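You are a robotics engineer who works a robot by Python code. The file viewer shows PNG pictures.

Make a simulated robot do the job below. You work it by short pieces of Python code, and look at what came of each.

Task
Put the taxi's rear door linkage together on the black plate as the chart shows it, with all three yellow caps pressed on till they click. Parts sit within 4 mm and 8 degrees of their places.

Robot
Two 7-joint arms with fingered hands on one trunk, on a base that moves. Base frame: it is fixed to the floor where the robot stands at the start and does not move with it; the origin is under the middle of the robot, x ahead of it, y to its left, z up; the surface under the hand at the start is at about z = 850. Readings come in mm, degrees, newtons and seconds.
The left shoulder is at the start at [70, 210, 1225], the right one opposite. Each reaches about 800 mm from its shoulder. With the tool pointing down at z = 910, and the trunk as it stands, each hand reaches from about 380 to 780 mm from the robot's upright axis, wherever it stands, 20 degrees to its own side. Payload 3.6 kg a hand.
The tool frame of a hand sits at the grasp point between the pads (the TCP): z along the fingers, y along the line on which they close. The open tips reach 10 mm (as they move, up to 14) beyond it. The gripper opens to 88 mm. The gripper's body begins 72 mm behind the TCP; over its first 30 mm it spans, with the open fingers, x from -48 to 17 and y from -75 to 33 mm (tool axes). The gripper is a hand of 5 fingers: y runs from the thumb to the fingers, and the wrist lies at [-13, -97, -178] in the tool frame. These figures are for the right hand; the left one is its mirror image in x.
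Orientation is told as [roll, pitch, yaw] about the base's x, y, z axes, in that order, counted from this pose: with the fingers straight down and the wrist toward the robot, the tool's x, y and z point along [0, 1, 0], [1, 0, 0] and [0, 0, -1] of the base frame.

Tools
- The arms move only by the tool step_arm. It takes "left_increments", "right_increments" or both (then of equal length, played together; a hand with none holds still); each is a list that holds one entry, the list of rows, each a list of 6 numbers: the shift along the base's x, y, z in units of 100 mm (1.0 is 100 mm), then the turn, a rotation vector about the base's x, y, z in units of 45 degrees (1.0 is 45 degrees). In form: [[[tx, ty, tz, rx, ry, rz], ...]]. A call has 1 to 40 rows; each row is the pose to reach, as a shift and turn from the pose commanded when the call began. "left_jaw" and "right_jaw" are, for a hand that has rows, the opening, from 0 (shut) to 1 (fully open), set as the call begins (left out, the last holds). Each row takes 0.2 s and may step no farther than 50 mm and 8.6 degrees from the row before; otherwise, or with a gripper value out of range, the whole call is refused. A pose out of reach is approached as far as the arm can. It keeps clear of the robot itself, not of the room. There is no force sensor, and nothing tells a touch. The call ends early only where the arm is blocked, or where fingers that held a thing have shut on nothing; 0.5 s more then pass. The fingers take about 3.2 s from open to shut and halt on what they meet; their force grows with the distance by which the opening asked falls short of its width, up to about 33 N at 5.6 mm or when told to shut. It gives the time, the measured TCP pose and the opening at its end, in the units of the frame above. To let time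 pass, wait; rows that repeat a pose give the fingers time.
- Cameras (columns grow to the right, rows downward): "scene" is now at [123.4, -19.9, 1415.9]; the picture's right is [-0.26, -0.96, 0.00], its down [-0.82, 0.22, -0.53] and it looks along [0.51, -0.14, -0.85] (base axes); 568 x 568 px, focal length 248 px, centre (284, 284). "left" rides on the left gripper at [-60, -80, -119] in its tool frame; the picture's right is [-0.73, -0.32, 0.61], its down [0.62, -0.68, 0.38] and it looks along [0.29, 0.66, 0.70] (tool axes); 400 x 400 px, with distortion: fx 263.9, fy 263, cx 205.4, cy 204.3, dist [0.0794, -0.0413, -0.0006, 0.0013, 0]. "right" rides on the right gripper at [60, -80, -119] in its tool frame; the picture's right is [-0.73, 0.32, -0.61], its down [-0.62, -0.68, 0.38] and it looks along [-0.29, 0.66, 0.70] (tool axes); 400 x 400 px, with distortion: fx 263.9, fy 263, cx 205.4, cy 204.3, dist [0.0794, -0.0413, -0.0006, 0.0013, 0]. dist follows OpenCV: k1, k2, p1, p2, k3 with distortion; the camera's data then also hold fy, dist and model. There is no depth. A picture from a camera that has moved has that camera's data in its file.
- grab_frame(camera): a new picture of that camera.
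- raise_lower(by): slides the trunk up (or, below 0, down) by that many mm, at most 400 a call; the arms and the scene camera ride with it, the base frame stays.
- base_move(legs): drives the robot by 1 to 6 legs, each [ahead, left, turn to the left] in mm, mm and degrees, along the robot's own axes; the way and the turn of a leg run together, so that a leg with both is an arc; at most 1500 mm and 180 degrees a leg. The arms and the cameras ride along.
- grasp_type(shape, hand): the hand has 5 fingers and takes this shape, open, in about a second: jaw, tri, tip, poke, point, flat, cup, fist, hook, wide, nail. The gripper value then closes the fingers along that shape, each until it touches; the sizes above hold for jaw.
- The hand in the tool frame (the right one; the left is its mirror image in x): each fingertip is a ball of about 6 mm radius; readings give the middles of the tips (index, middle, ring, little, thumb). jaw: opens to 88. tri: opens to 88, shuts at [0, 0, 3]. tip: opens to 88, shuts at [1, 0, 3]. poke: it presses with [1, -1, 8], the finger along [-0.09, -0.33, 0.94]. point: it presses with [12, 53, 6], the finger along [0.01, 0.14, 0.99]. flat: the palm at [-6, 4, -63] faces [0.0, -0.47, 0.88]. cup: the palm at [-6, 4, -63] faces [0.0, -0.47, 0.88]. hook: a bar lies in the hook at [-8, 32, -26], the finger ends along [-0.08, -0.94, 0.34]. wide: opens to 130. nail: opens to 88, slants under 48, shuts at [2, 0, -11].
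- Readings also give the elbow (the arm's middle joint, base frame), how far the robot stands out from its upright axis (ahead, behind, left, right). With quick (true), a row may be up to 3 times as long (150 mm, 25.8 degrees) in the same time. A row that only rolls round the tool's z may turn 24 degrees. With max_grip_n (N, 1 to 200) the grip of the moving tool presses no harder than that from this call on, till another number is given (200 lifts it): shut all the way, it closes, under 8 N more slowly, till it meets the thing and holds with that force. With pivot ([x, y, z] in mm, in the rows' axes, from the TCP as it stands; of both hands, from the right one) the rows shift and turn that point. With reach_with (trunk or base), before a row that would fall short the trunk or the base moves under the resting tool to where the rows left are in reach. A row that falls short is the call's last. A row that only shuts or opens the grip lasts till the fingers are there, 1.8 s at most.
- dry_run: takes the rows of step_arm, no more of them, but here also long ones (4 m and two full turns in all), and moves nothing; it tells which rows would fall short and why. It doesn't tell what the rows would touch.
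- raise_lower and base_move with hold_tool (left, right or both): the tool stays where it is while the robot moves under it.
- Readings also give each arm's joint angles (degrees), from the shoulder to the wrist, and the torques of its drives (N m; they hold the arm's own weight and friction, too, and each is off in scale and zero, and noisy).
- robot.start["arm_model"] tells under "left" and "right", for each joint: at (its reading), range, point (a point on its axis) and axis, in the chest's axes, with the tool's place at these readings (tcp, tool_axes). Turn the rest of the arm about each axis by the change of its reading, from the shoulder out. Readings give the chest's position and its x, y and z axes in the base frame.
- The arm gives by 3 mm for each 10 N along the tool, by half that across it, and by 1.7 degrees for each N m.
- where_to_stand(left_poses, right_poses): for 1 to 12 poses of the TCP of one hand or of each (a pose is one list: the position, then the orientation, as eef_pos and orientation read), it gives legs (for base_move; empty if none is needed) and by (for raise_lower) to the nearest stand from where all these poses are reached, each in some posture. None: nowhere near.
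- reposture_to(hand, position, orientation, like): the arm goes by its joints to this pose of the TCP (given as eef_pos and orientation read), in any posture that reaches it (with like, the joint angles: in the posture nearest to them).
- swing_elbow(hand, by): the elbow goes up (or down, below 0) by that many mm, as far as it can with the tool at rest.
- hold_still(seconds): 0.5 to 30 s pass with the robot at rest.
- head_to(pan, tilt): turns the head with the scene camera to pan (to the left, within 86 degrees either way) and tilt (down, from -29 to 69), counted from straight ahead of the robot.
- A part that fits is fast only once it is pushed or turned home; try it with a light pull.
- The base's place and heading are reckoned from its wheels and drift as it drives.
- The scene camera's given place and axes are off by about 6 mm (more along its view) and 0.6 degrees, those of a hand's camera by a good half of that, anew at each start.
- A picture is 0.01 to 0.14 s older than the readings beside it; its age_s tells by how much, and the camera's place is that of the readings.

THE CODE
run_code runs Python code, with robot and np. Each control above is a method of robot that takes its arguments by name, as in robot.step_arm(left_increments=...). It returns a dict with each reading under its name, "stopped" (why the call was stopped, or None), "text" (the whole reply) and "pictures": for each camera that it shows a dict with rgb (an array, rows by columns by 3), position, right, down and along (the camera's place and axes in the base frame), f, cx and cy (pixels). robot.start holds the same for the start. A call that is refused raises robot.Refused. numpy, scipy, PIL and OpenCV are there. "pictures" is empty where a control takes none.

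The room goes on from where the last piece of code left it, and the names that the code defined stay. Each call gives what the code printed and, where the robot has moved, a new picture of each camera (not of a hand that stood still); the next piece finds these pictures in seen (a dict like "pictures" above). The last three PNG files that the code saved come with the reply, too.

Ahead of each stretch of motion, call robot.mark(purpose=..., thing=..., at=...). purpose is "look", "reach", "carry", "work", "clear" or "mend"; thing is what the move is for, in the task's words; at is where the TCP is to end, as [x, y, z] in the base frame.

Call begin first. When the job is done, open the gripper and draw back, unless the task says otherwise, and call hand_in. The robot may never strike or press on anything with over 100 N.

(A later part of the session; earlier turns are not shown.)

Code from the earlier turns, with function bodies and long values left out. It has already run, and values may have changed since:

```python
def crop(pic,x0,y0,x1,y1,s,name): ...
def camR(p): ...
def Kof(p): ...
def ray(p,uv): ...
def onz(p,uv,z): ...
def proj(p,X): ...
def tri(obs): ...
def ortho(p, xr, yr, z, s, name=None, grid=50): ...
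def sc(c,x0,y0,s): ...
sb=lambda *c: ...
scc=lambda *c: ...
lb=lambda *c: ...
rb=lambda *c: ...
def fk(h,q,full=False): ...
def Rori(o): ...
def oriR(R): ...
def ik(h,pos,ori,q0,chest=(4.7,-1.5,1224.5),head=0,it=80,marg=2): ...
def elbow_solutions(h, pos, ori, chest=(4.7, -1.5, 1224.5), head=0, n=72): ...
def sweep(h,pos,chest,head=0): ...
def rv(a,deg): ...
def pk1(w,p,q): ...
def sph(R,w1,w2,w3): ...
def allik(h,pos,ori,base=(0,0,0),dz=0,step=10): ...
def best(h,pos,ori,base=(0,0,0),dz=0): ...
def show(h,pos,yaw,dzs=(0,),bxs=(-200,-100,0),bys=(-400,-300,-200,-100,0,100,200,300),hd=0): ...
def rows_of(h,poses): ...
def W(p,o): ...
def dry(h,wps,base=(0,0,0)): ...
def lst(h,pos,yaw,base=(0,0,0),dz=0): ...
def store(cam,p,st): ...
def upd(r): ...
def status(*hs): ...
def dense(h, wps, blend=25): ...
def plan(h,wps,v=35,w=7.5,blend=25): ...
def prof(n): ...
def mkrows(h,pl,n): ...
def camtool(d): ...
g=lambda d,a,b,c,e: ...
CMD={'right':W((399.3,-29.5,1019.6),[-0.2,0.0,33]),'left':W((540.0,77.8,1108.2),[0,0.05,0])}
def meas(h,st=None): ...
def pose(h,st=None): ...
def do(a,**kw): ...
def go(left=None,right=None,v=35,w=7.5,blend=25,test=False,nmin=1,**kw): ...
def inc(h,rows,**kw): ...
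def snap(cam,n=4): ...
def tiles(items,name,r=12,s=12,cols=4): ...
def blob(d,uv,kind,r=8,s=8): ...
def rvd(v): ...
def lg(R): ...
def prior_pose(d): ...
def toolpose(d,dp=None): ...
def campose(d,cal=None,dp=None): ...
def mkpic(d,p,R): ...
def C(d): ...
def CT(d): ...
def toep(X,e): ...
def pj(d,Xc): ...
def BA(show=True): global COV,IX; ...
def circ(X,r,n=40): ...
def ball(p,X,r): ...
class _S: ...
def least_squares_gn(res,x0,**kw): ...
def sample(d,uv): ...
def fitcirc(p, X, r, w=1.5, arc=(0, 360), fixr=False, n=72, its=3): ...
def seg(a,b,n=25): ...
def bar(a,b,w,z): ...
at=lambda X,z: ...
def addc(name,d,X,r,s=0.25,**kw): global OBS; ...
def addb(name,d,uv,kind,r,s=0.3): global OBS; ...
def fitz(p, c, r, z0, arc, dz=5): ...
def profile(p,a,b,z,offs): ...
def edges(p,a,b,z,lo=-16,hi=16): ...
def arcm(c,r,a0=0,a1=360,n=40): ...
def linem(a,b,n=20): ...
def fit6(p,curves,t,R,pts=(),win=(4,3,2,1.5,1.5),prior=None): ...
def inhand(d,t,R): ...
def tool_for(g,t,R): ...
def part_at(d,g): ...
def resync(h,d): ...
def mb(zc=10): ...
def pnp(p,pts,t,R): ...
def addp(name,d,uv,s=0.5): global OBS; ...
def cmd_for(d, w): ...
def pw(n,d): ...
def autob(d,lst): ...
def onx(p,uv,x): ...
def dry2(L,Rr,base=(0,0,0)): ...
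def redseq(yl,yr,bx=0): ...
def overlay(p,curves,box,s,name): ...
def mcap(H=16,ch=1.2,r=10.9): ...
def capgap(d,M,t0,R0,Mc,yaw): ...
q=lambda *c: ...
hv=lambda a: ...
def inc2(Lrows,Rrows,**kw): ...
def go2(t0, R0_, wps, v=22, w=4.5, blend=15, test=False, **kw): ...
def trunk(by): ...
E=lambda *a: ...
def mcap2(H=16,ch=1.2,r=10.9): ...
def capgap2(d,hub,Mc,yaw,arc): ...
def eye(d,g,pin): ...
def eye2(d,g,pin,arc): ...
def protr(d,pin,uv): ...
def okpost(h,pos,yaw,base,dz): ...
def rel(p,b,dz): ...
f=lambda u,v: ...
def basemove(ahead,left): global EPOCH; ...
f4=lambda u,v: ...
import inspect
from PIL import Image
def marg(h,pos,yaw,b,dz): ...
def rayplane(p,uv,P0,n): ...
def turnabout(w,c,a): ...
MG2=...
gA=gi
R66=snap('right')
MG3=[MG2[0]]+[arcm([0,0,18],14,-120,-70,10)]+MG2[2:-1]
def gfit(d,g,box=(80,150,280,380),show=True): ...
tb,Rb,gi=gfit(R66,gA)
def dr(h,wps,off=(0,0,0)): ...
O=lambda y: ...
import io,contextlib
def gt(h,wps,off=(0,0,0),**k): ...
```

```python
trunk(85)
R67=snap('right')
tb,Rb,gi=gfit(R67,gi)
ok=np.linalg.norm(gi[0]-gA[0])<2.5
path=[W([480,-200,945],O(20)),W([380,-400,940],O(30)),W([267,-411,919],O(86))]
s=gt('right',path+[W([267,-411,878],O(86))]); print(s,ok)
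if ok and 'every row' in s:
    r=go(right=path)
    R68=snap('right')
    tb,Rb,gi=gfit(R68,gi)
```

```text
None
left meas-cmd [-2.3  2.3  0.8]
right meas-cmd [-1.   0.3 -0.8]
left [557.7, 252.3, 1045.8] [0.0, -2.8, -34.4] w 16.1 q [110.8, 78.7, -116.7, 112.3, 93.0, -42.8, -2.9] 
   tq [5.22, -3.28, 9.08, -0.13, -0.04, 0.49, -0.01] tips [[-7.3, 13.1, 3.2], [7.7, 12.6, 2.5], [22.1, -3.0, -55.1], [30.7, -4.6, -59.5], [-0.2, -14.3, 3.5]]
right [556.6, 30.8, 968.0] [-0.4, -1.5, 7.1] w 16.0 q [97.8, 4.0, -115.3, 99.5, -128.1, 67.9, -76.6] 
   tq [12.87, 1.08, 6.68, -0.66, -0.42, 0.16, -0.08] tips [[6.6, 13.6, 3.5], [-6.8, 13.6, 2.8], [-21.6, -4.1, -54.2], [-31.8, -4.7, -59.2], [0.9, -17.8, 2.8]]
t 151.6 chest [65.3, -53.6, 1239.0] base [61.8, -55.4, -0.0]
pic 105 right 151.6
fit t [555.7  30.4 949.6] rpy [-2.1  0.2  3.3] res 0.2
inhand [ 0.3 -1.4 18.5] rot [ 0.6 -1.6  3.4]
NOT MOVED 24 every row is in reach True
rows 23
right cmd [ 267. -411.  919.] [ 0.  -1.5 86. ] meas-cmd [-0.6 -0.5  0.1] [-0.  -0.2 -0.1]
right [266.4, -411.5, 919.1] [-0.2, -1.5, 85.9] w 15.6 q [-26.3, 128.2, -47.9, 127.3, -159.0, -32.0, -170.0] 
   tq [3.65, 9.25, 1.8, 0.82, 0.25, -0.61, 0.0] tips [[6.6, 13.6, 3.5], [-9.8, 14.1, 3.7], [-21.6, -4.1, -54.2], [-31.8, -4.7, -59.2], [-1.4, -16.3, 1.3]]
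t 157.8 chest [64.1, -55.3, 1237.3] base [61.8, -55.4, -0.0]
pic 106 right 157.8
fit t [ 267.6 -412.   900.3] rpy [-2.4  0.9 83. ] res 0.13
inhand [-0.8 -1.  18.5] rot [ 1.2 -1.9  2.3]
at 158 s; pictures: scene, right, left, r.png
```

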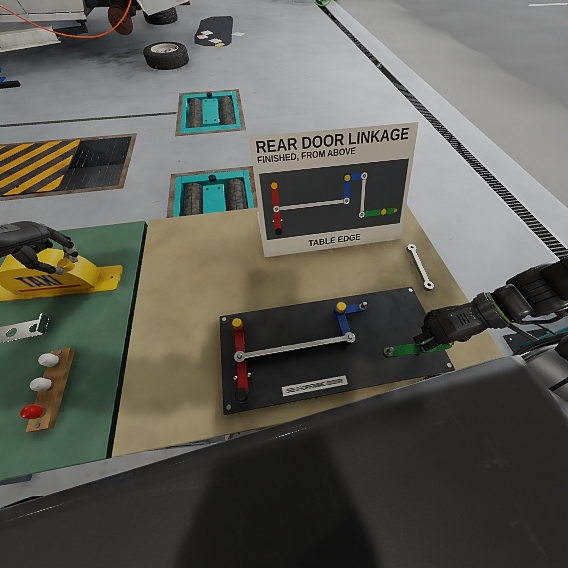

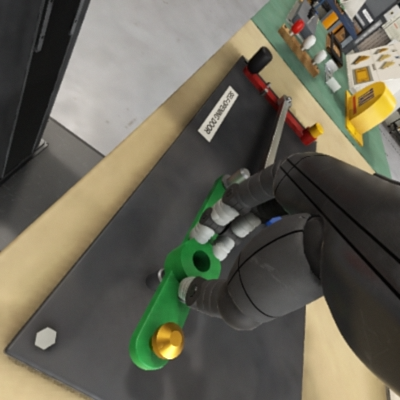

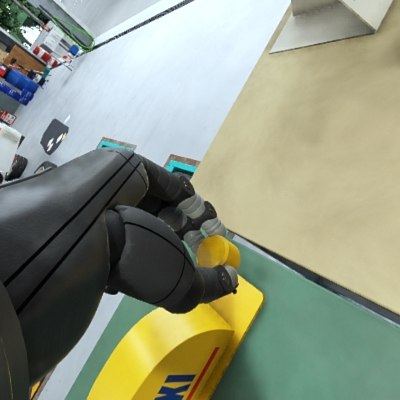

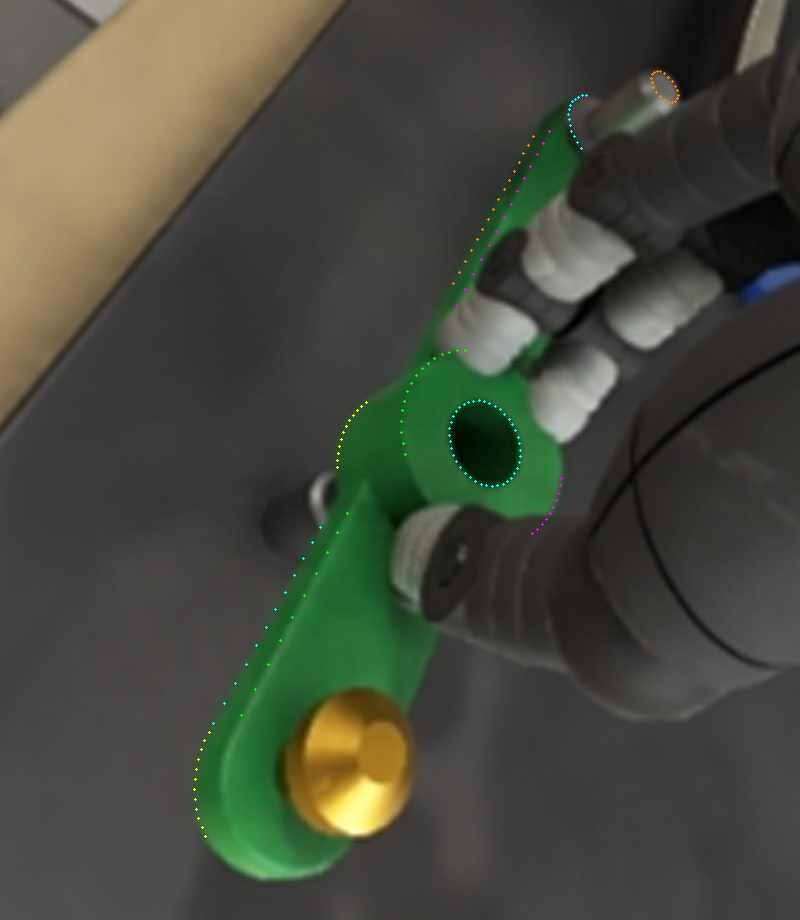

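```python
p=C(R68)
gp=np.array(pw('gpost',R68)); sc=np.array(pw('scrNR',R68)); print(gp,sc,proj(p,sc))
def cir(c,r,n=48): return np.array(c)+r*np.stack([np.cos(np.linspace(0,2*np.pi,n)),np.sin(np.linspace(0,2*np.pi,n)),np.zeros(n)],1)
from PIL import ImageDraw
def zoom(d,curves,box,s,name,gain=1.0):
    p=C(d); a=np.clip(np.array(d['rgb'],float)[box[1]:box[3],box[0]:box[2]]*gain,0,255).astype(np.uint8)
    im=Image.fromarray(a).resize(((box[2]-box[0])*s,(box[3]-box[1])*s),Image.BICUBIC)
    q=dict(p); q['rgb']=np.clip(np.array(d['rgb'],float)*gain,0,255).astype(np.uint8)
    return overlay(q,curves,box,s,name)
zoom(R68,[cir([gp[0],gp[1],859.5],6),cir([gp[0],gp[1],877],6),cir(gp,4.5),cir(tb,6.2)],(130,245,200,305),14,'r.png',2.0)
zoom(R68,[cir(sc,5),cir(sc,0.3)],(20,315,70,365),12,'r2.png',1.0)
```

```text
[ 266.8 -410.9  886.9] [ 223.3 -466.2  862.6] [[ 41.7 338.7]]
at 158 s; pictures: r.png, r2.png
```

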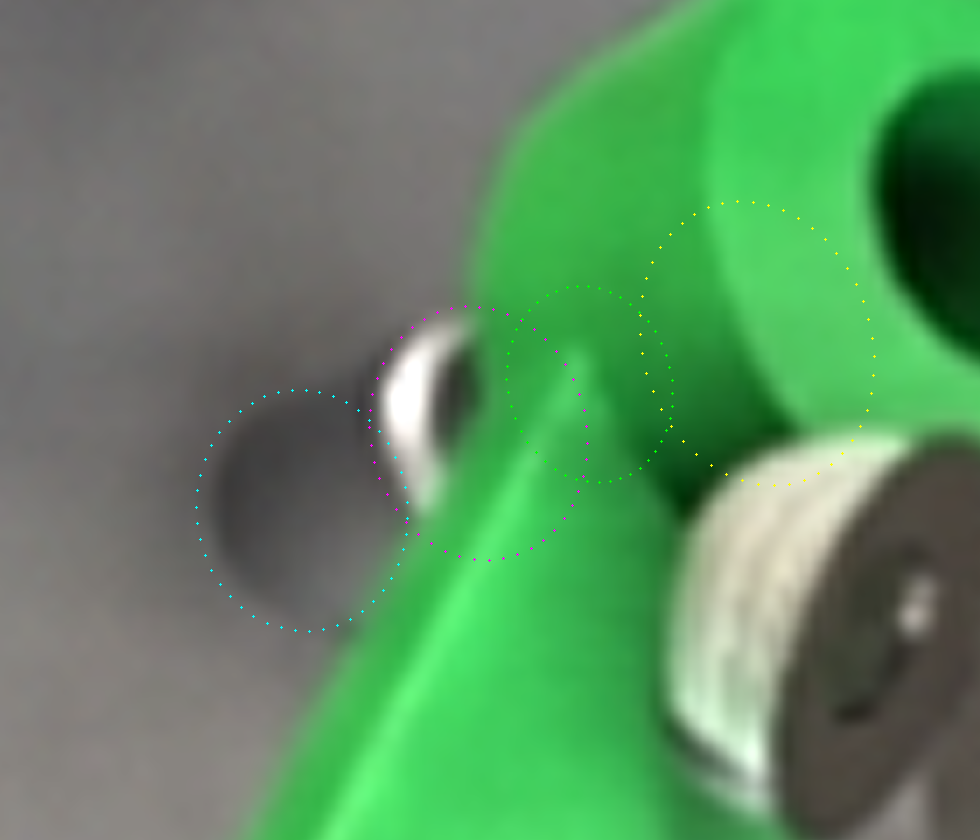

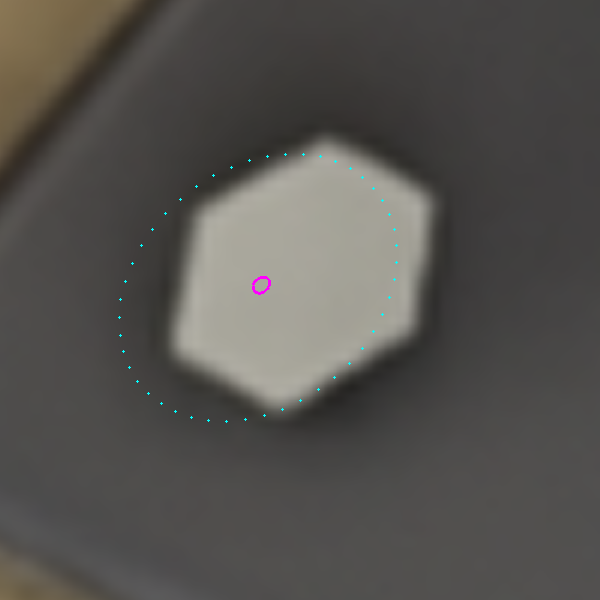

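```python
G0=np.array([267.1,-410.9,0])
ws=[cmd_for(R68,tool_for(gi,G0+[0,0,z],rvd([0,0,84.5]))) for z in (892,880)]
print(gt('right',ws+[cmd_for(R68,tool_for(gi,G0+[0,0,859],rvd([0,0,84.5])))],v=6))
r=go(right=ws,v=6,blend=2)
R69=snap('right')
tb,Rb,gi=gfit(R69,gi)
zoom(R69,[cir([G0[0],G0[1],859.5],5.8),cir([G0[0],G0[1],877],5.8),cir(tb,6.2)],(140,235,220,305),12,'r2.png',2.0)
```

```text
NOT MOVED 9 every row is in reach
rows 5
right cmd [ 267.3 -410.3  898.7] [ 2.3 -2.5 87.4] meas-cmd [0.8 0.8 0.2] [ 0.1 -0.  -0.1]
right [268.1, -409.5, 898.9] [2.3, -2.6, 87.3] w 15.4 q [-33.6, 125.7, -41.7, 123.5, -161.3, -32.7, -166.9] 
   tq [4.04, 8.07, 1.61, 0.46, 0.2, -0.6, -0.07] tips [[5.6, 14.8, 3.5], [-8.1, 13.9, 2.8], [-21.6, -4.1, -54.2], [-31.8, -4.7, -59.2], [-1.4, -16.3, 1.3]]
t 159.2 chest [64.3, -55.3, 1237.3] base [61.8, -55.4, -0.0]
pic 107 right 159.2
fit t [ 268.  -410.1  880. ] rpy [ 0.1  0.4 83.9] res 0.16
inhand [-0.9 -1.1 18.7] rot [ 1.6 -1.9  2.9]
at 159 s; pictures: scene, right, r.png, r2.png
```

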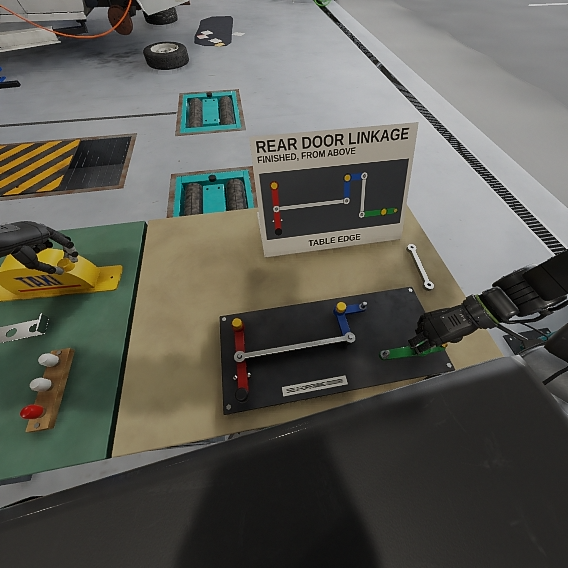

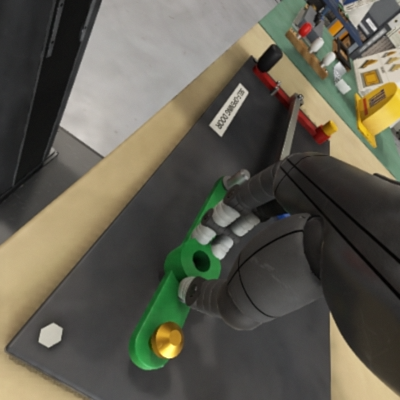

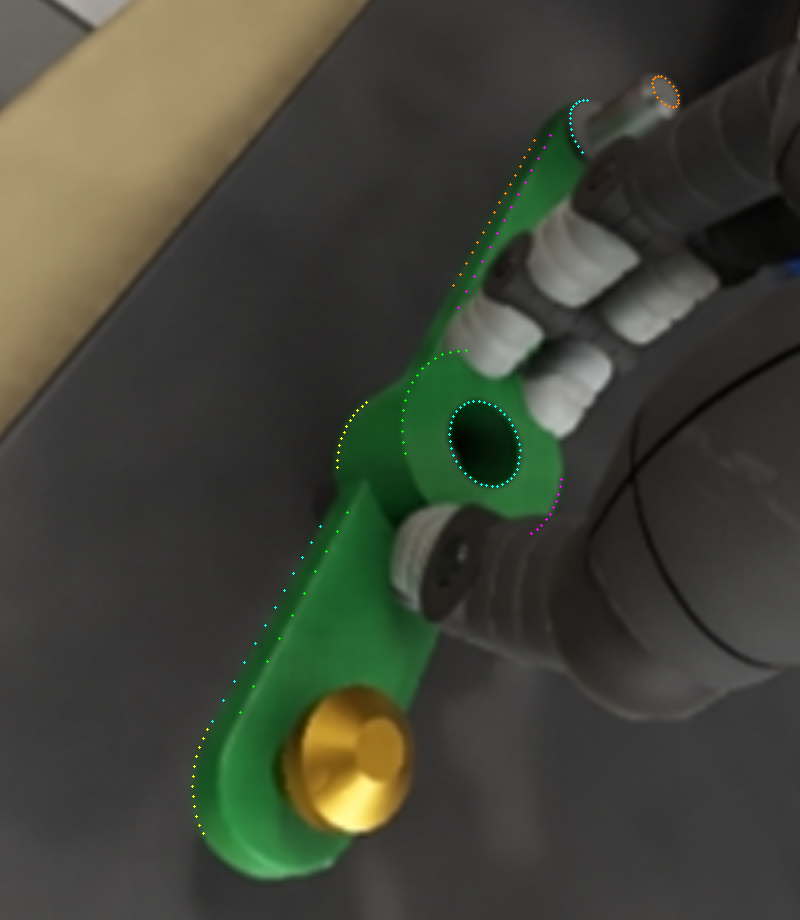

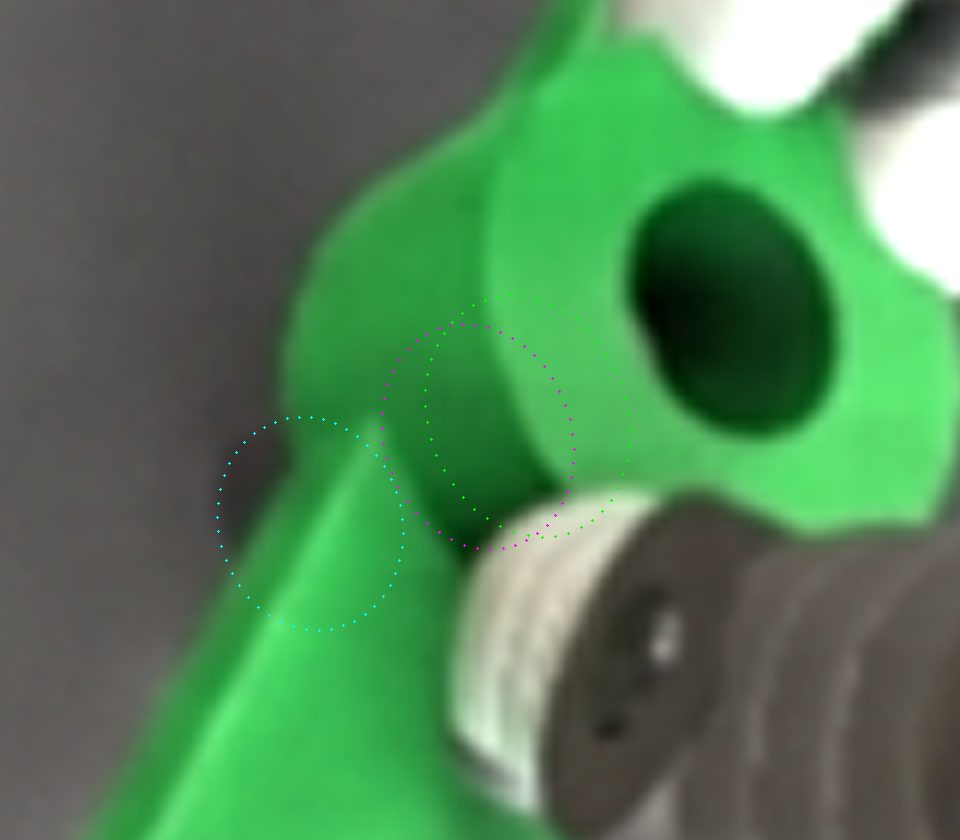

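```python
def hexc(d,X,z=862.6,r=16):
    p=C(d); u=proj(p,X)[0]; x0,y0=int(u[0])-r,int(u[1])-r
    a=np.array(d['rgb'],float)[y0:y0+2*r+4,x0:x0+2*r+6].mean(2)
    lo,hi=np.percentile(a,25),np.percentile(a,90); w=np.clip((a-lo)/(hi-lo),0,1); w=np.clip((w-0.25)*2,0,1)
    yy,xx=np.mgrid[:a.shape[0],:a.shape[1]]
    uv=((w*xx).sum()/w.sum()+x0+0.5,(w*yy).sum()/w.sum()+y0+0.5)
    return np.array(onz(p,uv,z)),uv
np.set_printoptions(precision=2)
print(hexc(R68,sc),hexc(R69,sc))
```

```text
(array([ 224.84, -465.48,  862.6 ]), (np.float64(45.63428031065148), np.float64(338.3421592692447))) (array([ 224.15, -465.06,  862.6 ]), (np.float64(50.65625774462191), np.float64(335.2051127346592)))
at 159 s; pictures: none, as the robot has not moved
```

```python
r=inc('right',[[-1.0,-0.6,-1],[-1.0,-0.6,-3],[-1.0,-0.6,-5.5],[-1.0,-0.6,-8]])
R70=snap('right'); R70['contact']=True
tb,Rb,gi=gfit(R70,gi)
print(hexc(R70,sc))
```

```text
right cmd [ 266.26 -410.92  890.74] [ 2.32 -2.48 87.4 ] meas-cmd [ 1.14  0.22 -1.34] [ 0.01 -0.12 -0.2 ]
right [267.4, -410.7, 889.4] [2.2, -2.5, 87.2] w 15.2 q [-34.9, 124.2, -40.8, 122.5, -161.8, -32.0, -167.1] 
   tq [3.74, 8.24, 1.42, 0.46, 0.13, -0.37, 0.0] tips [[5.6, 14.8, 3.5], [-7.7, 14.2, 4.5], [-21.6, -4.1, -54.2], [-31.8, -4.7, -59.2], [-1.4, -16.3, 1.3]]
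t 160.6 chest [64.3, -54.8, 1237.3] base [61.9, -55.3, -0.0]
pic 108 right 160.6
fit t [ 267.67 -410.99  870.78] rpy [-0.92  0.46 83.72] res 0.1
inhand [-1.   -1.12 18.39] rot [ 1.66 -2.88  2.96]
(array([ 224.99, -465.31,  862.6 ]), (np.float64(58.965792366679935), np.float64(332.83203391087943)))
at 161 s; pictures: scene, right, r.png
```

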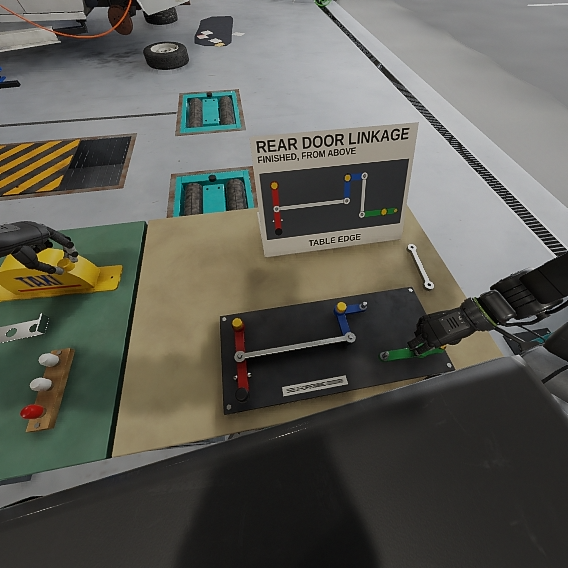

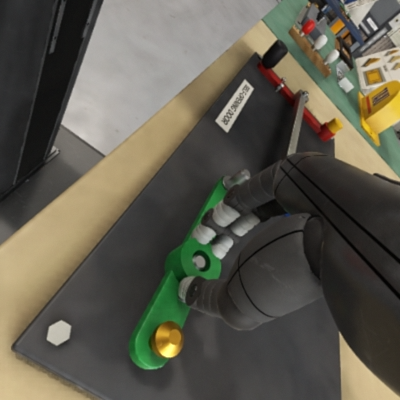

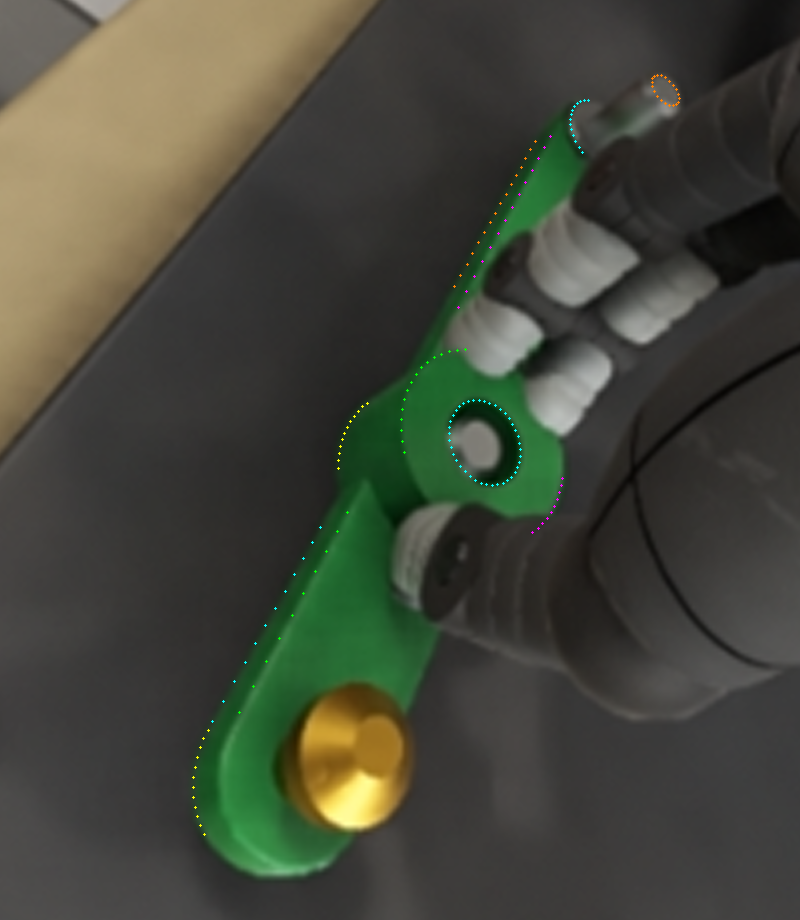

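```python
S70=snap('scene'); ps=C(S70)
pts={k:np.array(pw(k,S70)) for k in ['scrFR','scrFL','scrNL','scrNR','bpost','BS','slF','slN']}
print(pts)
cur=[cir(pts['scrFR'],5),cir([*pts['bpost'][:2],894.5],10),cir(pts['BS'],3.5),cir([404,-338.5,887],3.5),cir(pts['slN'],5.3),cir(tb+Rb@[85,0,27.3],3.5)]
zoom(S70,cur,(325,275,440,370),9,'s.png',1.2)
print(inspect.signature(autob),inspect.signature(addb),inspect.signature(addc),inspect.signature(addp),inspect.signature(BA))
```

```text
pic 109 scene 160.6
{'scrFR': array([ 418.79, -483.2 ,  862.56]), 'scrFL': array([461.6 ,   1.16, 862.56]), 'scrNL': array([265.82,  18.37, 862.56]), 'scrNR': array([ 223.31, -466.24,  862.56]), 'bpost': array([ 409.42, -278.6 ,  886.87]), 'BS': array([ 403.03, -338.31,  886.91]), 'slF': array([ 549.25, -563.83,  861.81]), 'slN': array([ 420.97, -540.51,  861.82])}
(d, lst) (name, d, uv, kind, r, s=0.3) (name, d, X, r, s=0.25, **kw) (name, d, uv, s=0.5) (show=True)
at 161 s; pictures: s.png
```

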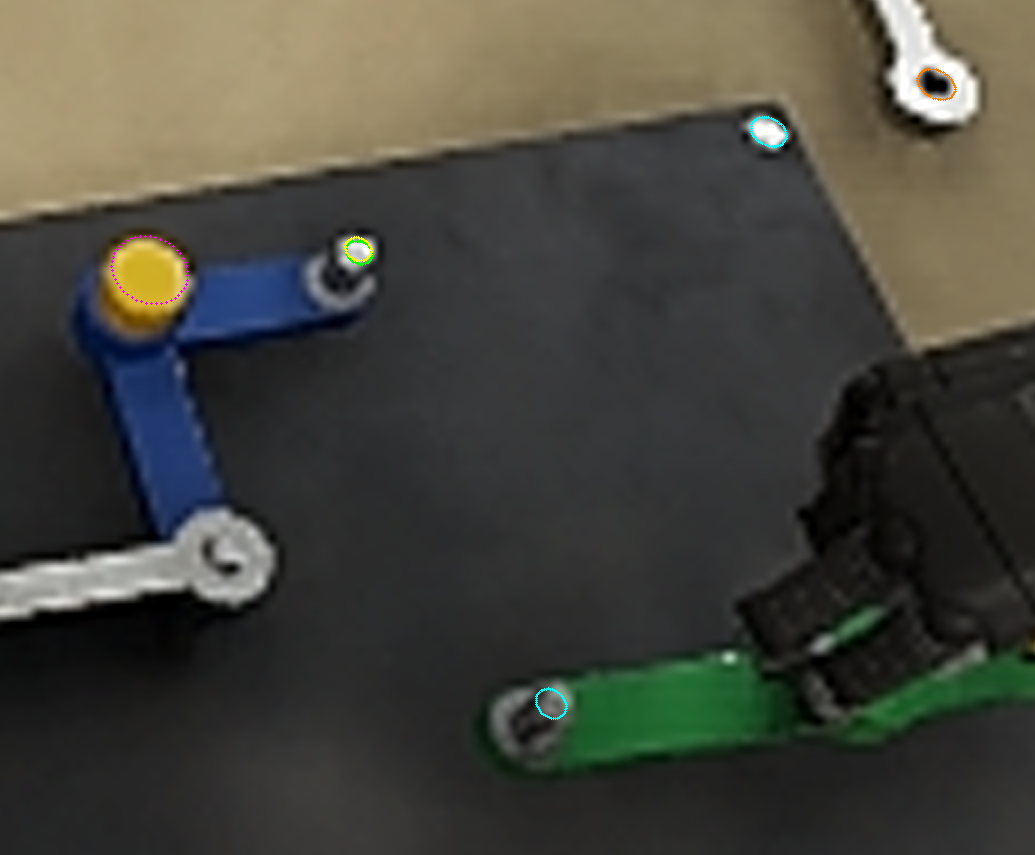

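```python
w=turnabout(CMD['right'],np.array([267.3,-411,0]),2.0)
ws=[(w[0]+[0,0,-6],w[1]),(w[0]+[0,0,-12.3],w[1])]
r=go(right=ws,v=4,blend=1)
R71=snap('right'); R71['contact']=True
tb,Rb,gi=gfit(R71,gi)
S71=snap('scene')
print(tb+Rb@[85,0,27.3])
zoom(S71,[cir([403.7,-338.2,887],3.5),cir(tb+Rb@[85,0,27.3],3.5),cir(tb+Rb@[85,0,9.2],9),cir([403.7,-338.2,869],9)],(345,290,415,370),12,'s.png',1.3)
```

```text
rows 5
right cmd [ 266.26 -410.95  878.44] [ 2.32 -2.48 89.4 ] meas-cmd [-0.26 -0.25  0.66] [ 0.31 -0.12 -0.3 ]
right [266.0, -411.2, 879.1] [2.2, -2.8, 89.1] w 15.2 q [-38.6, 122.7, -37.5, 120.6, -163.8, -31.9, -166.8] 
   tq [3.93, 7.85, 1.4, 0.25, 0.11, -0.4, -0.01] tips [[5.6, 14.8, 3.5], [-7.7, 14.2, 4.5], [-21.6, -4.1, -54.2], [-31.8, -4.7, -59.2], [-1.4, -16.3, 1.3]]
t 161.9 chest [64.3, -55.2, 1237.3] base [61.8, -55.4, -0.0]
pic 110 right 161.9
fit t [ 266.46 -411.36  860.46] rpy [-0.44 -0.21 85.45] res 0.17
inhand [-0.76 -0.91 18.02] rot [ 1.32 -2.5   3.17]
pic 111 scene 161.9
[ 272.98 -326.71  888.07]
at 162 s; pictures: scene, right, r.png, s.png
```

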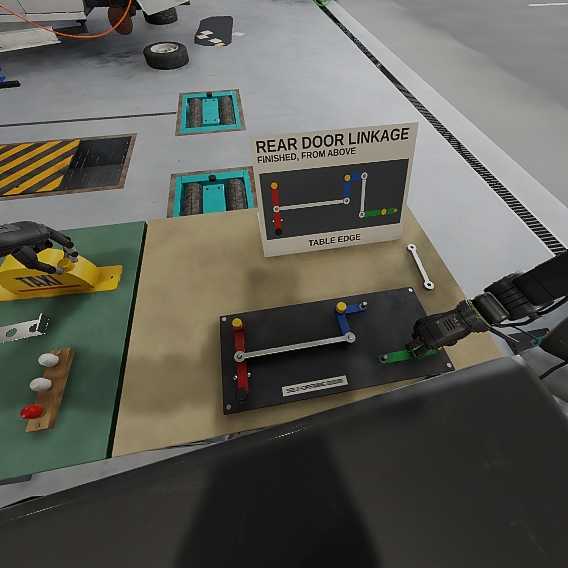

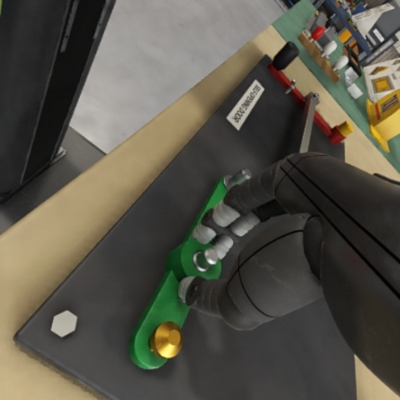

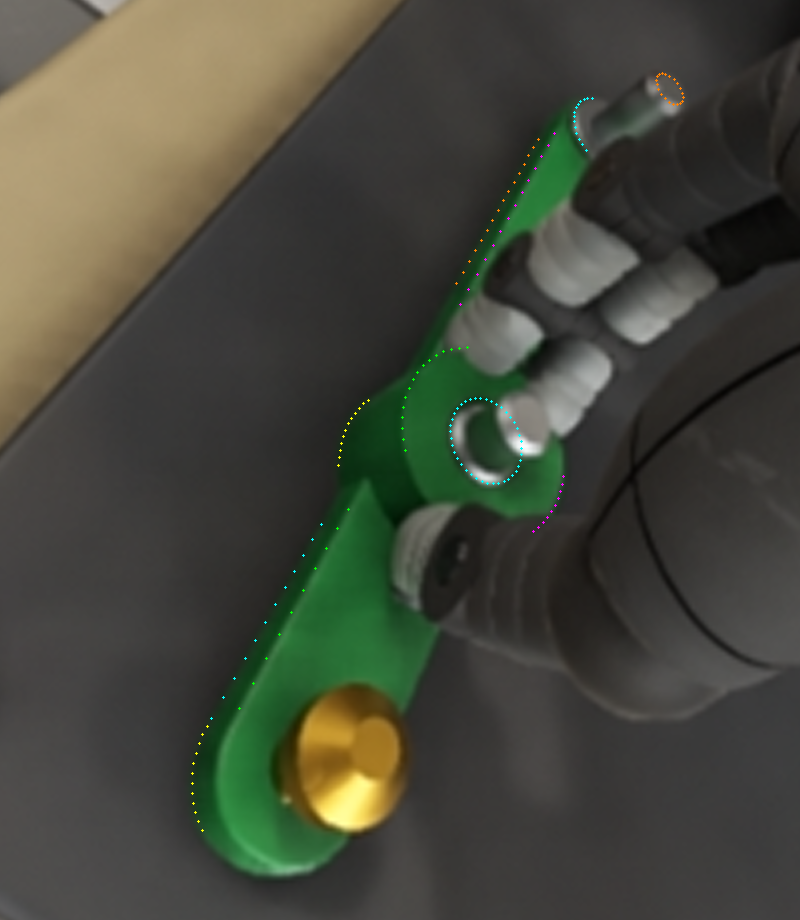

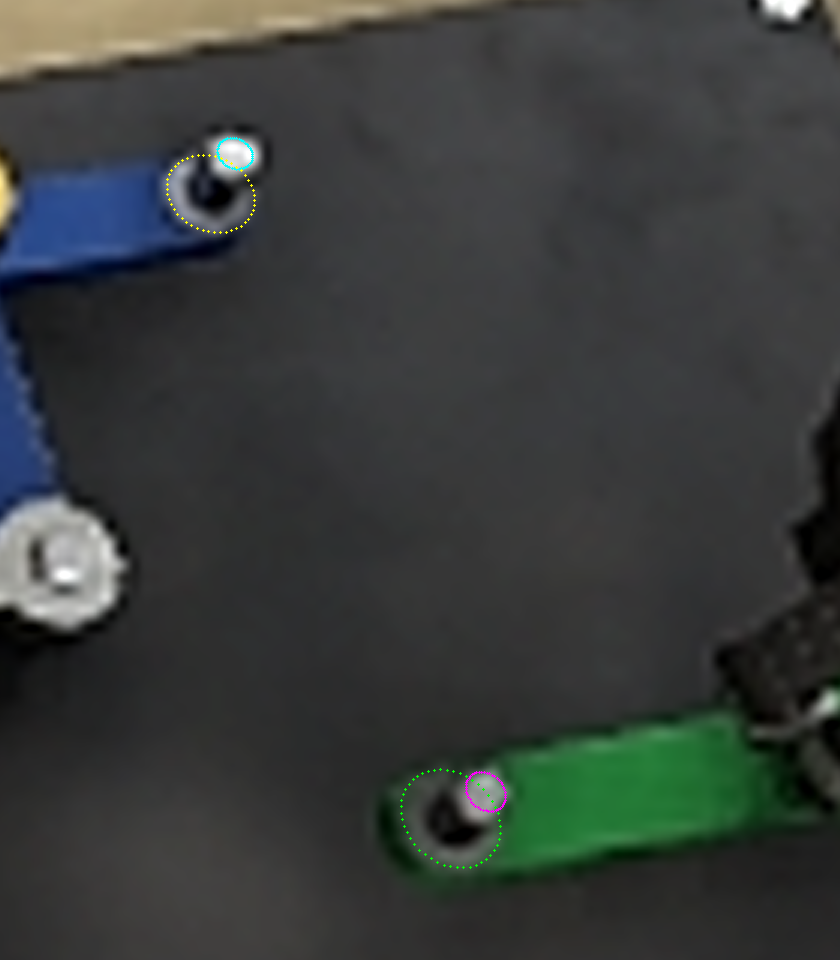

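```python
SLc=(np.array(pw('slF',R71))+np.array(pw('slN',R71)))/2; print(SLc)
lst('right',[SLc[0],SLc[1],860],80,(62,-55,0),15)
lst('right',[339,-332,880],85,(62,-55,0),15)
lst('right',[SLc[0],SLc[1],860],80,(-20,-270,0),15)
lst('right',[339,-332,880],85,(-20,-270,0),15)
up=(np.array(CMD['right'][0])+[0,0,45],CMD['right'][1])
pth=[up,W([SLc[0],SLc[1],905],O(80)),W([SLc[0],SLc[1],860],O(80)),W([SLc[0],SLc[1],915],O(80)),W([339,-332,915],O(85)),W([339,-332,878],O(85))]
print(gt('right',pth,blend=5,v=45))
```

```text
[ 485.11 -552.17  861.82]
right [np.float64(485.10968460812353), np.float64(-552.168630399141), 860] 80 (62, -55, 0) 15
     2 45 [  86   67 -136   56  162  -66 -124]
     11 45 [  86   67 -136   56  -18   66   56]
     12 60 [  71   70 -107   56  146  -69 -117]
     12 60 [  71   70 -107   56  -34   69   63]
     7 75 [  50   70  -75   56  131  -74 -111]
     7 75 [ 50  70 -75  56 -49  74  69]
     1 90 [  34   67  -46   56  117  -80 -107]
     1 90 [ 34  67 -46  56 -63  80  73]
right [339, -332, 880] 85 (62, -55, 0) 15
     3 -45 [103  -1 144 126 -86 -73 157]
     3 -45 [103  -1 144 126  94  73 -23]
     0 0 [ -58  147  -19  126 -110  -33  164]
     0 0 [-58 147 -19 126  70  32 -16]
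     12 15 [-53 134 -15 126  50  21   0]
     17 30 [-48 121 -11 126   4  14  41]
     17 45 [-43 108  -9 126 134 -19 -93]
     17 45 [-43 108  -9 126 -46  19  87]
     17 60 [-31  95 -14 126 112 -31 -76]
     17 60 [-31  95 -14 126 -68  31 104]
     17 75 [-47  82  11 126 100 -44 -70]
     17 75 [-47  82  11 126 -80  44 110]
     17 90 [-38  69   9 126  93 -58 -68]
     17 90 [-38  69   9 126 -87  58 112]
     9 105 [-33  56  12 126  87 -71 -68]
     9 105 [-33  56  12 126 -93  71 112]
right [np.float64(485.10968460812353), np.float64(-552.168630399141), 860] 80 (-20, -270, 0) 15
     5 -45 [  94   -4  140   77  -88  -76 -154]
     5 -45 [ 94  -4 140  77  92  76  26]
     2 45 [  96   47 -144   77  -12   39   75]
     18 60 [  86   53 -124   77  146  -42  -92]
     22 60 [  86   53 -124   77  -34   42   88]
     31 75 [  71   57 -100   77  127  -49  -82]
     31 75 [  71   57 -100   77  -53   49   98]
     23 90 [ 55  56 -75  77 112 -57 -76]
     23 90 [ 55  56 -75  77 -68  57 104]
     14 105 [ 41  52 -51  77  99 -67 -73]
     14 105 [ 41  52 -51  77 -81  67 107]
     4 120 [ 32  45 -32  77  88 -76 -73]
     4 120 [ 32  45 -32  77 -92  76 107]
right [339, -332, 880] 85 (-20, -270, 0) 15
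     11 60 [  96   37 -136  120   63  -15   10]
     1 60 [  96   37 -136  120 -117   15 -170]
     23 75 [  82   45 -119  120   70  -27   -5]
     23 90 [ 65  49 -98 120  70 -40 -14]
     5 90 [  65   49  -98  120 -110   40  166]
     23 105 [ 45  48 -75 120  68 -52 -20]
     12 105 [  45   48  -75  120 -112   52  160]
     16 120 [ 29  43 -55 120  64 -64 -27]
     16 120 [  29   43  -55  120 -116   64  153]
     5 135 [ 17  34 -40 120  59 -76 -34]
     5 135 [  17   34  -40  120 -121   76  146]
NOT MOVED 18 right hand would fall short: row 8, 9, 10 (row 8: joint 1, 5 at its end (1 is at the shoulder); short by 11.0 mm and 0.0 degrees; another posture of the arm
at 162 s; pictures: scene
```

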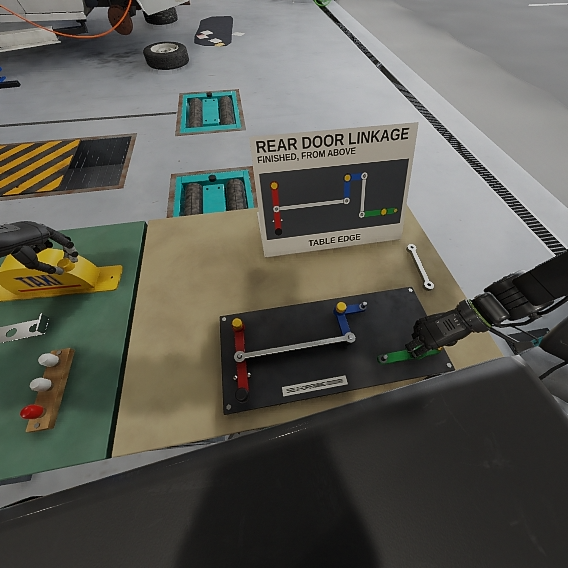

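```python
def linkpath(off,pit=-1.5):
    O_=lambda y:[0,pit,y]
    u=(np.array(CMD['right'][0])+[0,0,45]+np.array(off),CMD['right'][1])
    return [u,W([SLc[0],SLc[1],905],O_(80)),W([SLc[0],SLc[1],858],O_(80)),W([SLc[0],SLc[1],915],O_(80)),W([339,-332,915],O_(85)),W([339,-332,876],O_(85))]
for off in [(0,0,-80),(0,0,-50),(0,0,-25),(0,0,40),(0,-60,0),(0,-60,-50),(-60,-200,0),(-60,-200,-50),(-60,-200,-90),(-80,-230,-90)]:
    print(off,gt('right',linkpath(off),off,blend=5,v=45))
for pit in (-10,8,15):
    print(pit,gt('right',linkpath((0,0,0),pit),blend=5,v=45))
```

```text
(0, 0, -80) NOT MOVED 18 every row is in reach
(0, 0, -50) NOT MOVED 18 every row is in reach
(0, 0, -25) NOT MOVED 18 right hand would fall short: row 9 (row 9: joint 1, 5 at its end (1 is at the shoulder); short by 27.0 mm and 0.0 degrees; another posture of the arm reaches
(0, 0, 40) NOT MOVED 18 right hand would fall short: row 7, 8, 9, 10, 11 (row 7: joint 1, 5 at its end (1 is at the shoulder); short by 4.0 mm and 0.0 degrees; another posture of th
(0, -60, 0) NOT MOVED 17 right hand would fall short: row 8 (row 8: joint 1, 5 at its end (1 is at the shoulder); short by 16.0 mm and 0.0 degrees; another posture of the arm reaches
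(0, -60, -50) NOT MOVED 17 every row is in reach
(-60, -200, 0) NOT MOVED 18 right hand would fall short: row 9, 17, 18 (row 9: joint 1, 2 at its end (1 is at the shoulder); short by 21.0 mm and 0.0 degrees; another posture of the arm
(-60, -200, -50) NOT MOVED 18 every row is in reach
(-60, -200, -90) NOT MOVED 18 right hand would fall short: row 17, 18 (row 17: joint 2, 5 at its end (1 is at the shoulder); short by 19.0 mm and 1.0 degrees; another posture of the arm r
(-80, -230, -90) NOT MOVED 19 right hand would fall short: row 15, 16, 17, 18, 19 (row 15: joint 2, 5 at its end (1 is at the shoulder); short by 11.0 mm and 1.0 degrees; another posture 
-10 NOT MOVED 18 right hand would fall short: row 8, 9, 10 (row 8: joint 1, 5 at its end (1 is at the shoulder); short by 35.0 mm and 2.0 degrees; another posture of the arm 
8 NOT MOVED 18 right hand would fall short: row 9 (row 9: joint 1, 5 at its end (1 is at the shoulder); short by 25.0 mm and 0.0 degrees; another posture of the arm reaches
15 NOT MOVED 18 right hand would fall short: row 9 (row 9: joint 1, 5 at its end (1 is at the shoulder); short by 11.0 mm and 0.0 degrees; another posture of the arm reaches
at 162 s; pictures: scene
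```

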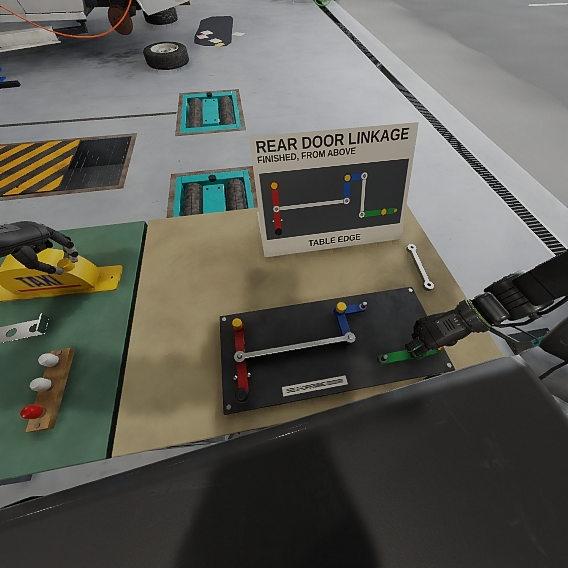

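```python
c0=np.array(CMD['right'][0])
robot.mark(purpose="clear",thing="green lever",at=[float(c0[0]),float(c0[1]),float(c0[2]+40)])
r=inc('right',[[0,0,0.5]],right_jaw=0.38)
print(r['right_elbow'] if isinstance(r,dict) else r)
R72=snap('right'); p=C(R72)
tg,Rg=fit6(p,MG3[1:],tb,Rb)[:2]
print('pin',tg+Rg@[85,0,27.3])
u=(np.array(CMD['right'][0])+[0,0,45],CMD['right'][1])
hov=W([SLc[0],SLc[1],960],O(79.7))
sh=lambda w:(np.array(w[0])+[0,0,60],w[1])
full=[u,hov]+[sh(w) for w in linkpath((0,0,0))[2:]]
s=gt('right',full,blend=12); print(s)
```

```text
right cmd [ 266.26 -410.95  878.94] [ 2.32 -2.48 89.4 ] meas-cmd [0.34 0.25 0.26] [ 0.02 -0.02 -0.3 ]
right [266.6, -410.7, 879.2] [2.3, -2.5, 89.1] w 35.7 q [-38.6, 122.8, -37.4, 120.7, -163.8, -31.8, -166.7] 
   tq [4.15, 8.1, 1.02, 0.62, 0.13, -0.22, -0.04] tips [[7.6, 22.2, 3.0], [-7.3, 22.8, 3.0], [-20.7, -5.3, -47.9], [-31.1, -6.1, -53.6], [0.4, -26.0, 3.0]]
t 163.6 chest [63.9, -56.3, 1238.7] base [61.8, -55.4, -0.0]
[245.5, -533.5, 1342.9]
pic 112 right 163.6
fit t [ 266.61 -411.8   860.11] rpy [-0.37 -0.2  85.55] res 0.14
pin [ 273.01 -327.13  887.71]
NOT MOVED 21 every row is in reach
at 164 s; pictures: scene, right
```

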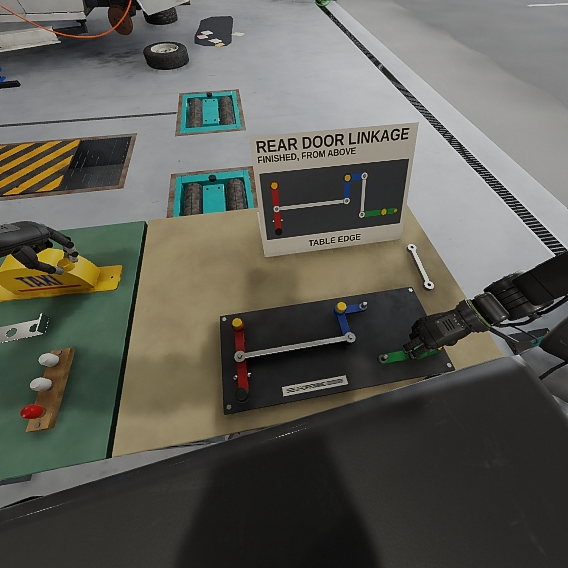

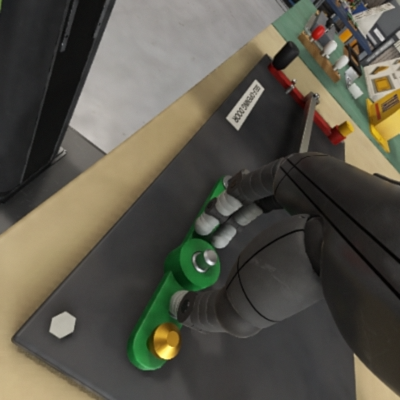

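```python
robot.mark(purpose="reach",thing="short link",at=[float(SLc[0]),float(SLc[1]),860.0])
r=go(right=[u,hov],blend=12)
if r is not None:
    trunk(-62)
    R73=snap('right'); p=C(R73)
    overlay(p,[cir(pw(k,R73),rr) for k in ('slF','slN') for rr in (5.3,12)],(0,130,320,400),3,'r.png')
```

```text
rows 11
right cmd [ 485.11 -552.17  960.  ] [ 0.  -1.5 79.7] meas-cmd [ 2.39 -0.93 -1.2 ] [0.12 0.08 0.1 ]
right [487.5, -553.1, 958.8] [0.1, -1.6, 79.8] w 33.8 q [-57.8, 132.4, -18.0, 66.7, -155.7, -71.7, -141.4] 
   tq [8.56, 6.89, 1.77, -3.29, 0.5, -0.43, -0.02] tips [[7.6, 22.2, 3.0], [-7.3, 22.8, 3.0], [-21.0, -4.9, -47.5], [-30.6, -7.2, -52.1], [-0.5, -23.7, 2.6]]
t 166.4 chest [64.1, -55.2, 1239.0] base [61.8, -55.4, -0.0]
None
left meas-cmd [-1.5  0.5  4.1]
right meas-cmd [ 0.49 -1.03  0.  ]
left [558.5, 250.5, 987.1] [0.1, -2.8, -34.4] w 16.0 q [111.6, 78.6, -117.2, 112.1, 93.5, -43.1, -3.2] 
   tq [5.53, -3.32, 9.14, -0.25, 0.03, 0.47, 0.0] tips [[-7.3, 13.1, 3.2], [6.7, 13.2, 2.9], [22.1, -3.0, -55.1], [30.7, -4.6, -59.5], [-0.2, -14.3, 3.5]]
right [485.6, -553.2, 898.0] [0.0, -1.5, 79.7] w 33.8 q [-57.4, 132.4, -18.1, 67.1, -155.8, -71.5, -141.5] 
   tq [8.59, 6.73, 1.24, -3.18, 0.47, -0.46, -0.09] tips [[7.6, 22.2, 3.0], [-7.3, 22.8, 3.0], [-21.0, -4.9, -47.5], [-30.6, -7.2, -52.1], [-0.5, -23.7, 2.6]]
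t 167.8 chest [64.7, -56.0, 1175.8] base [61.8, -55.4, -0.0]
pic 113 right 167.8
at 168 s; pictures: scene, right, left, r.png
```

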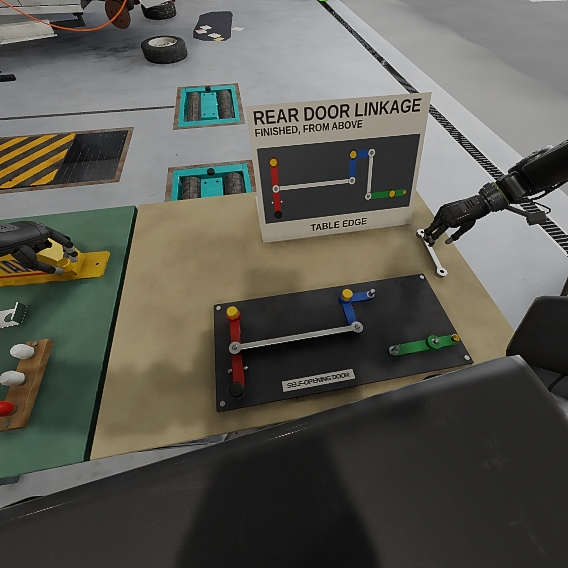

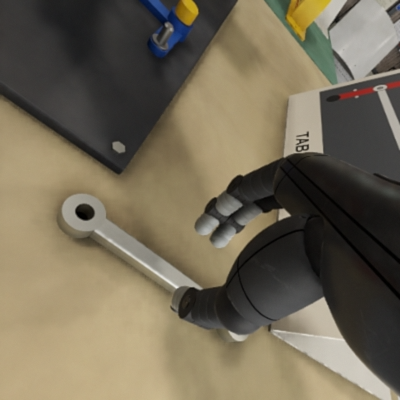

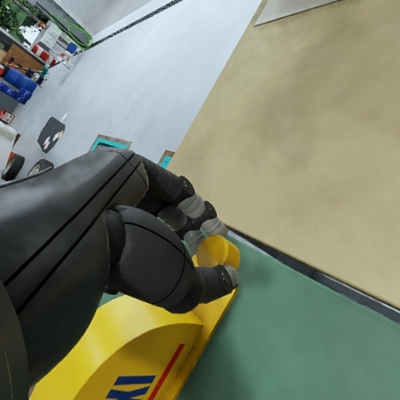

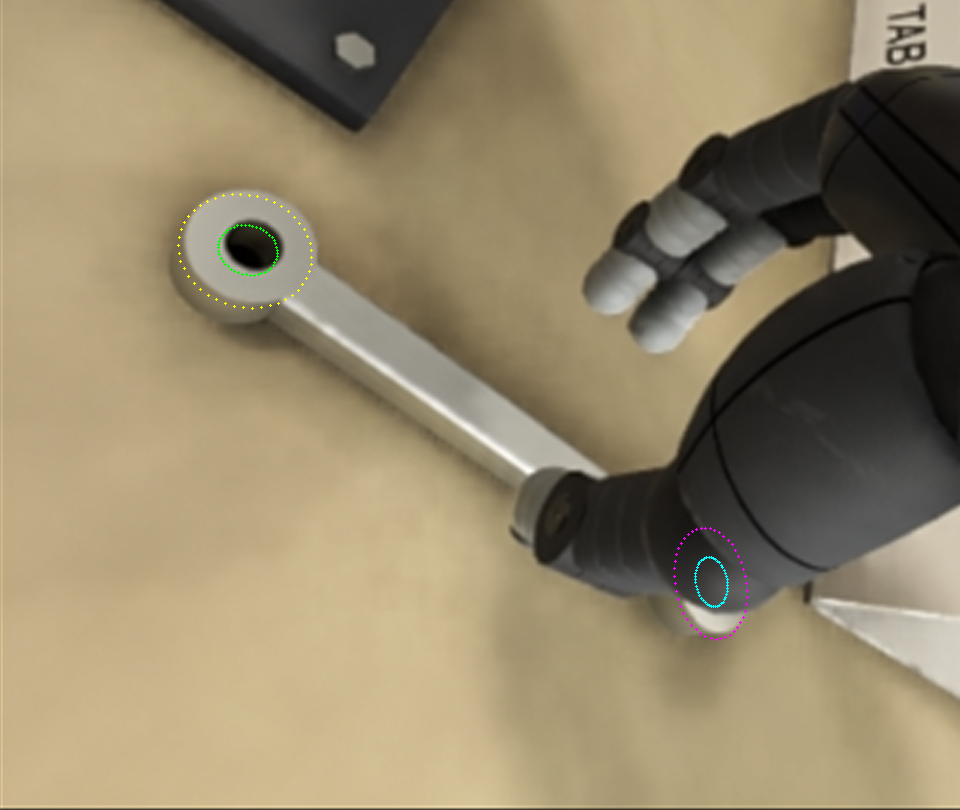

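```python
S73=snap('scene')
# link model: origin top centre, x toward far eye
MS=[arcm([-65,0,0],5.3,0,360,40),arcm([-65,0,0],12,35,150,20),arcm([-65,0,0],12,210,325,20),linem([-52,5,0],[-20,5,0],14),linem([-20,5,0],[20,5,0],14),linem([-48,-5,-12],[-20,-5,-12],14),arcm([-65,0,-12],12,215,305,16)]
p=C(R73)
tl,Rl=fit6(p,MS,SLc+[0.8,0.5,0],rvd([0,0,-10.3]))[:2]
overlay(p,[tl+np.array(c[0])@Rl.T for c in MS]+[tl+cir([65,0,0],12)@Rl.T],(50,180,260,350),5,'r.png')
print(inhand(R73,tl,Rl))
print(hexc(R73,pw('scrFR',R73),r=10),pw('scrFR',R73))
zoom(R73,[cir([403.7,-338.2,887],3.5),cir([403.7,-338.2,869],9)],(140,0,205,62),12,'r2.png',1.0)
zoom(S73,[cir([403.7,-338.2,887],3.5),cir([273.6,-327,887],3.5),cir([273.6,-327,869],9),cir([403.7,-338.2,869],9),cir(pw('gpost',S73),3.5)],(355,280,445,365),11,'s.png',1.3)
```

```text
pic 114 scene 167.8
fit t [ 485.29 -551.12  862.34] rpy [  0.09  -0.24 -10.58] res 0.1
(array([ 0.29,  0.4 , 35.54]), array([[-1.  , -0.01,  0.  ],
       [-0.  ,  1.  ,  0.03],
       [-0.  ,  0.03, -1.  ]]))
(array([ 419.53, -481.41,  862.6 ]), (np.float64(118.84249473760616), np.float64(147.2261831313058))) [ 418.79 -483.2   862.56]
at 168 s; pictures: r.png, r2.png, s.png
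```

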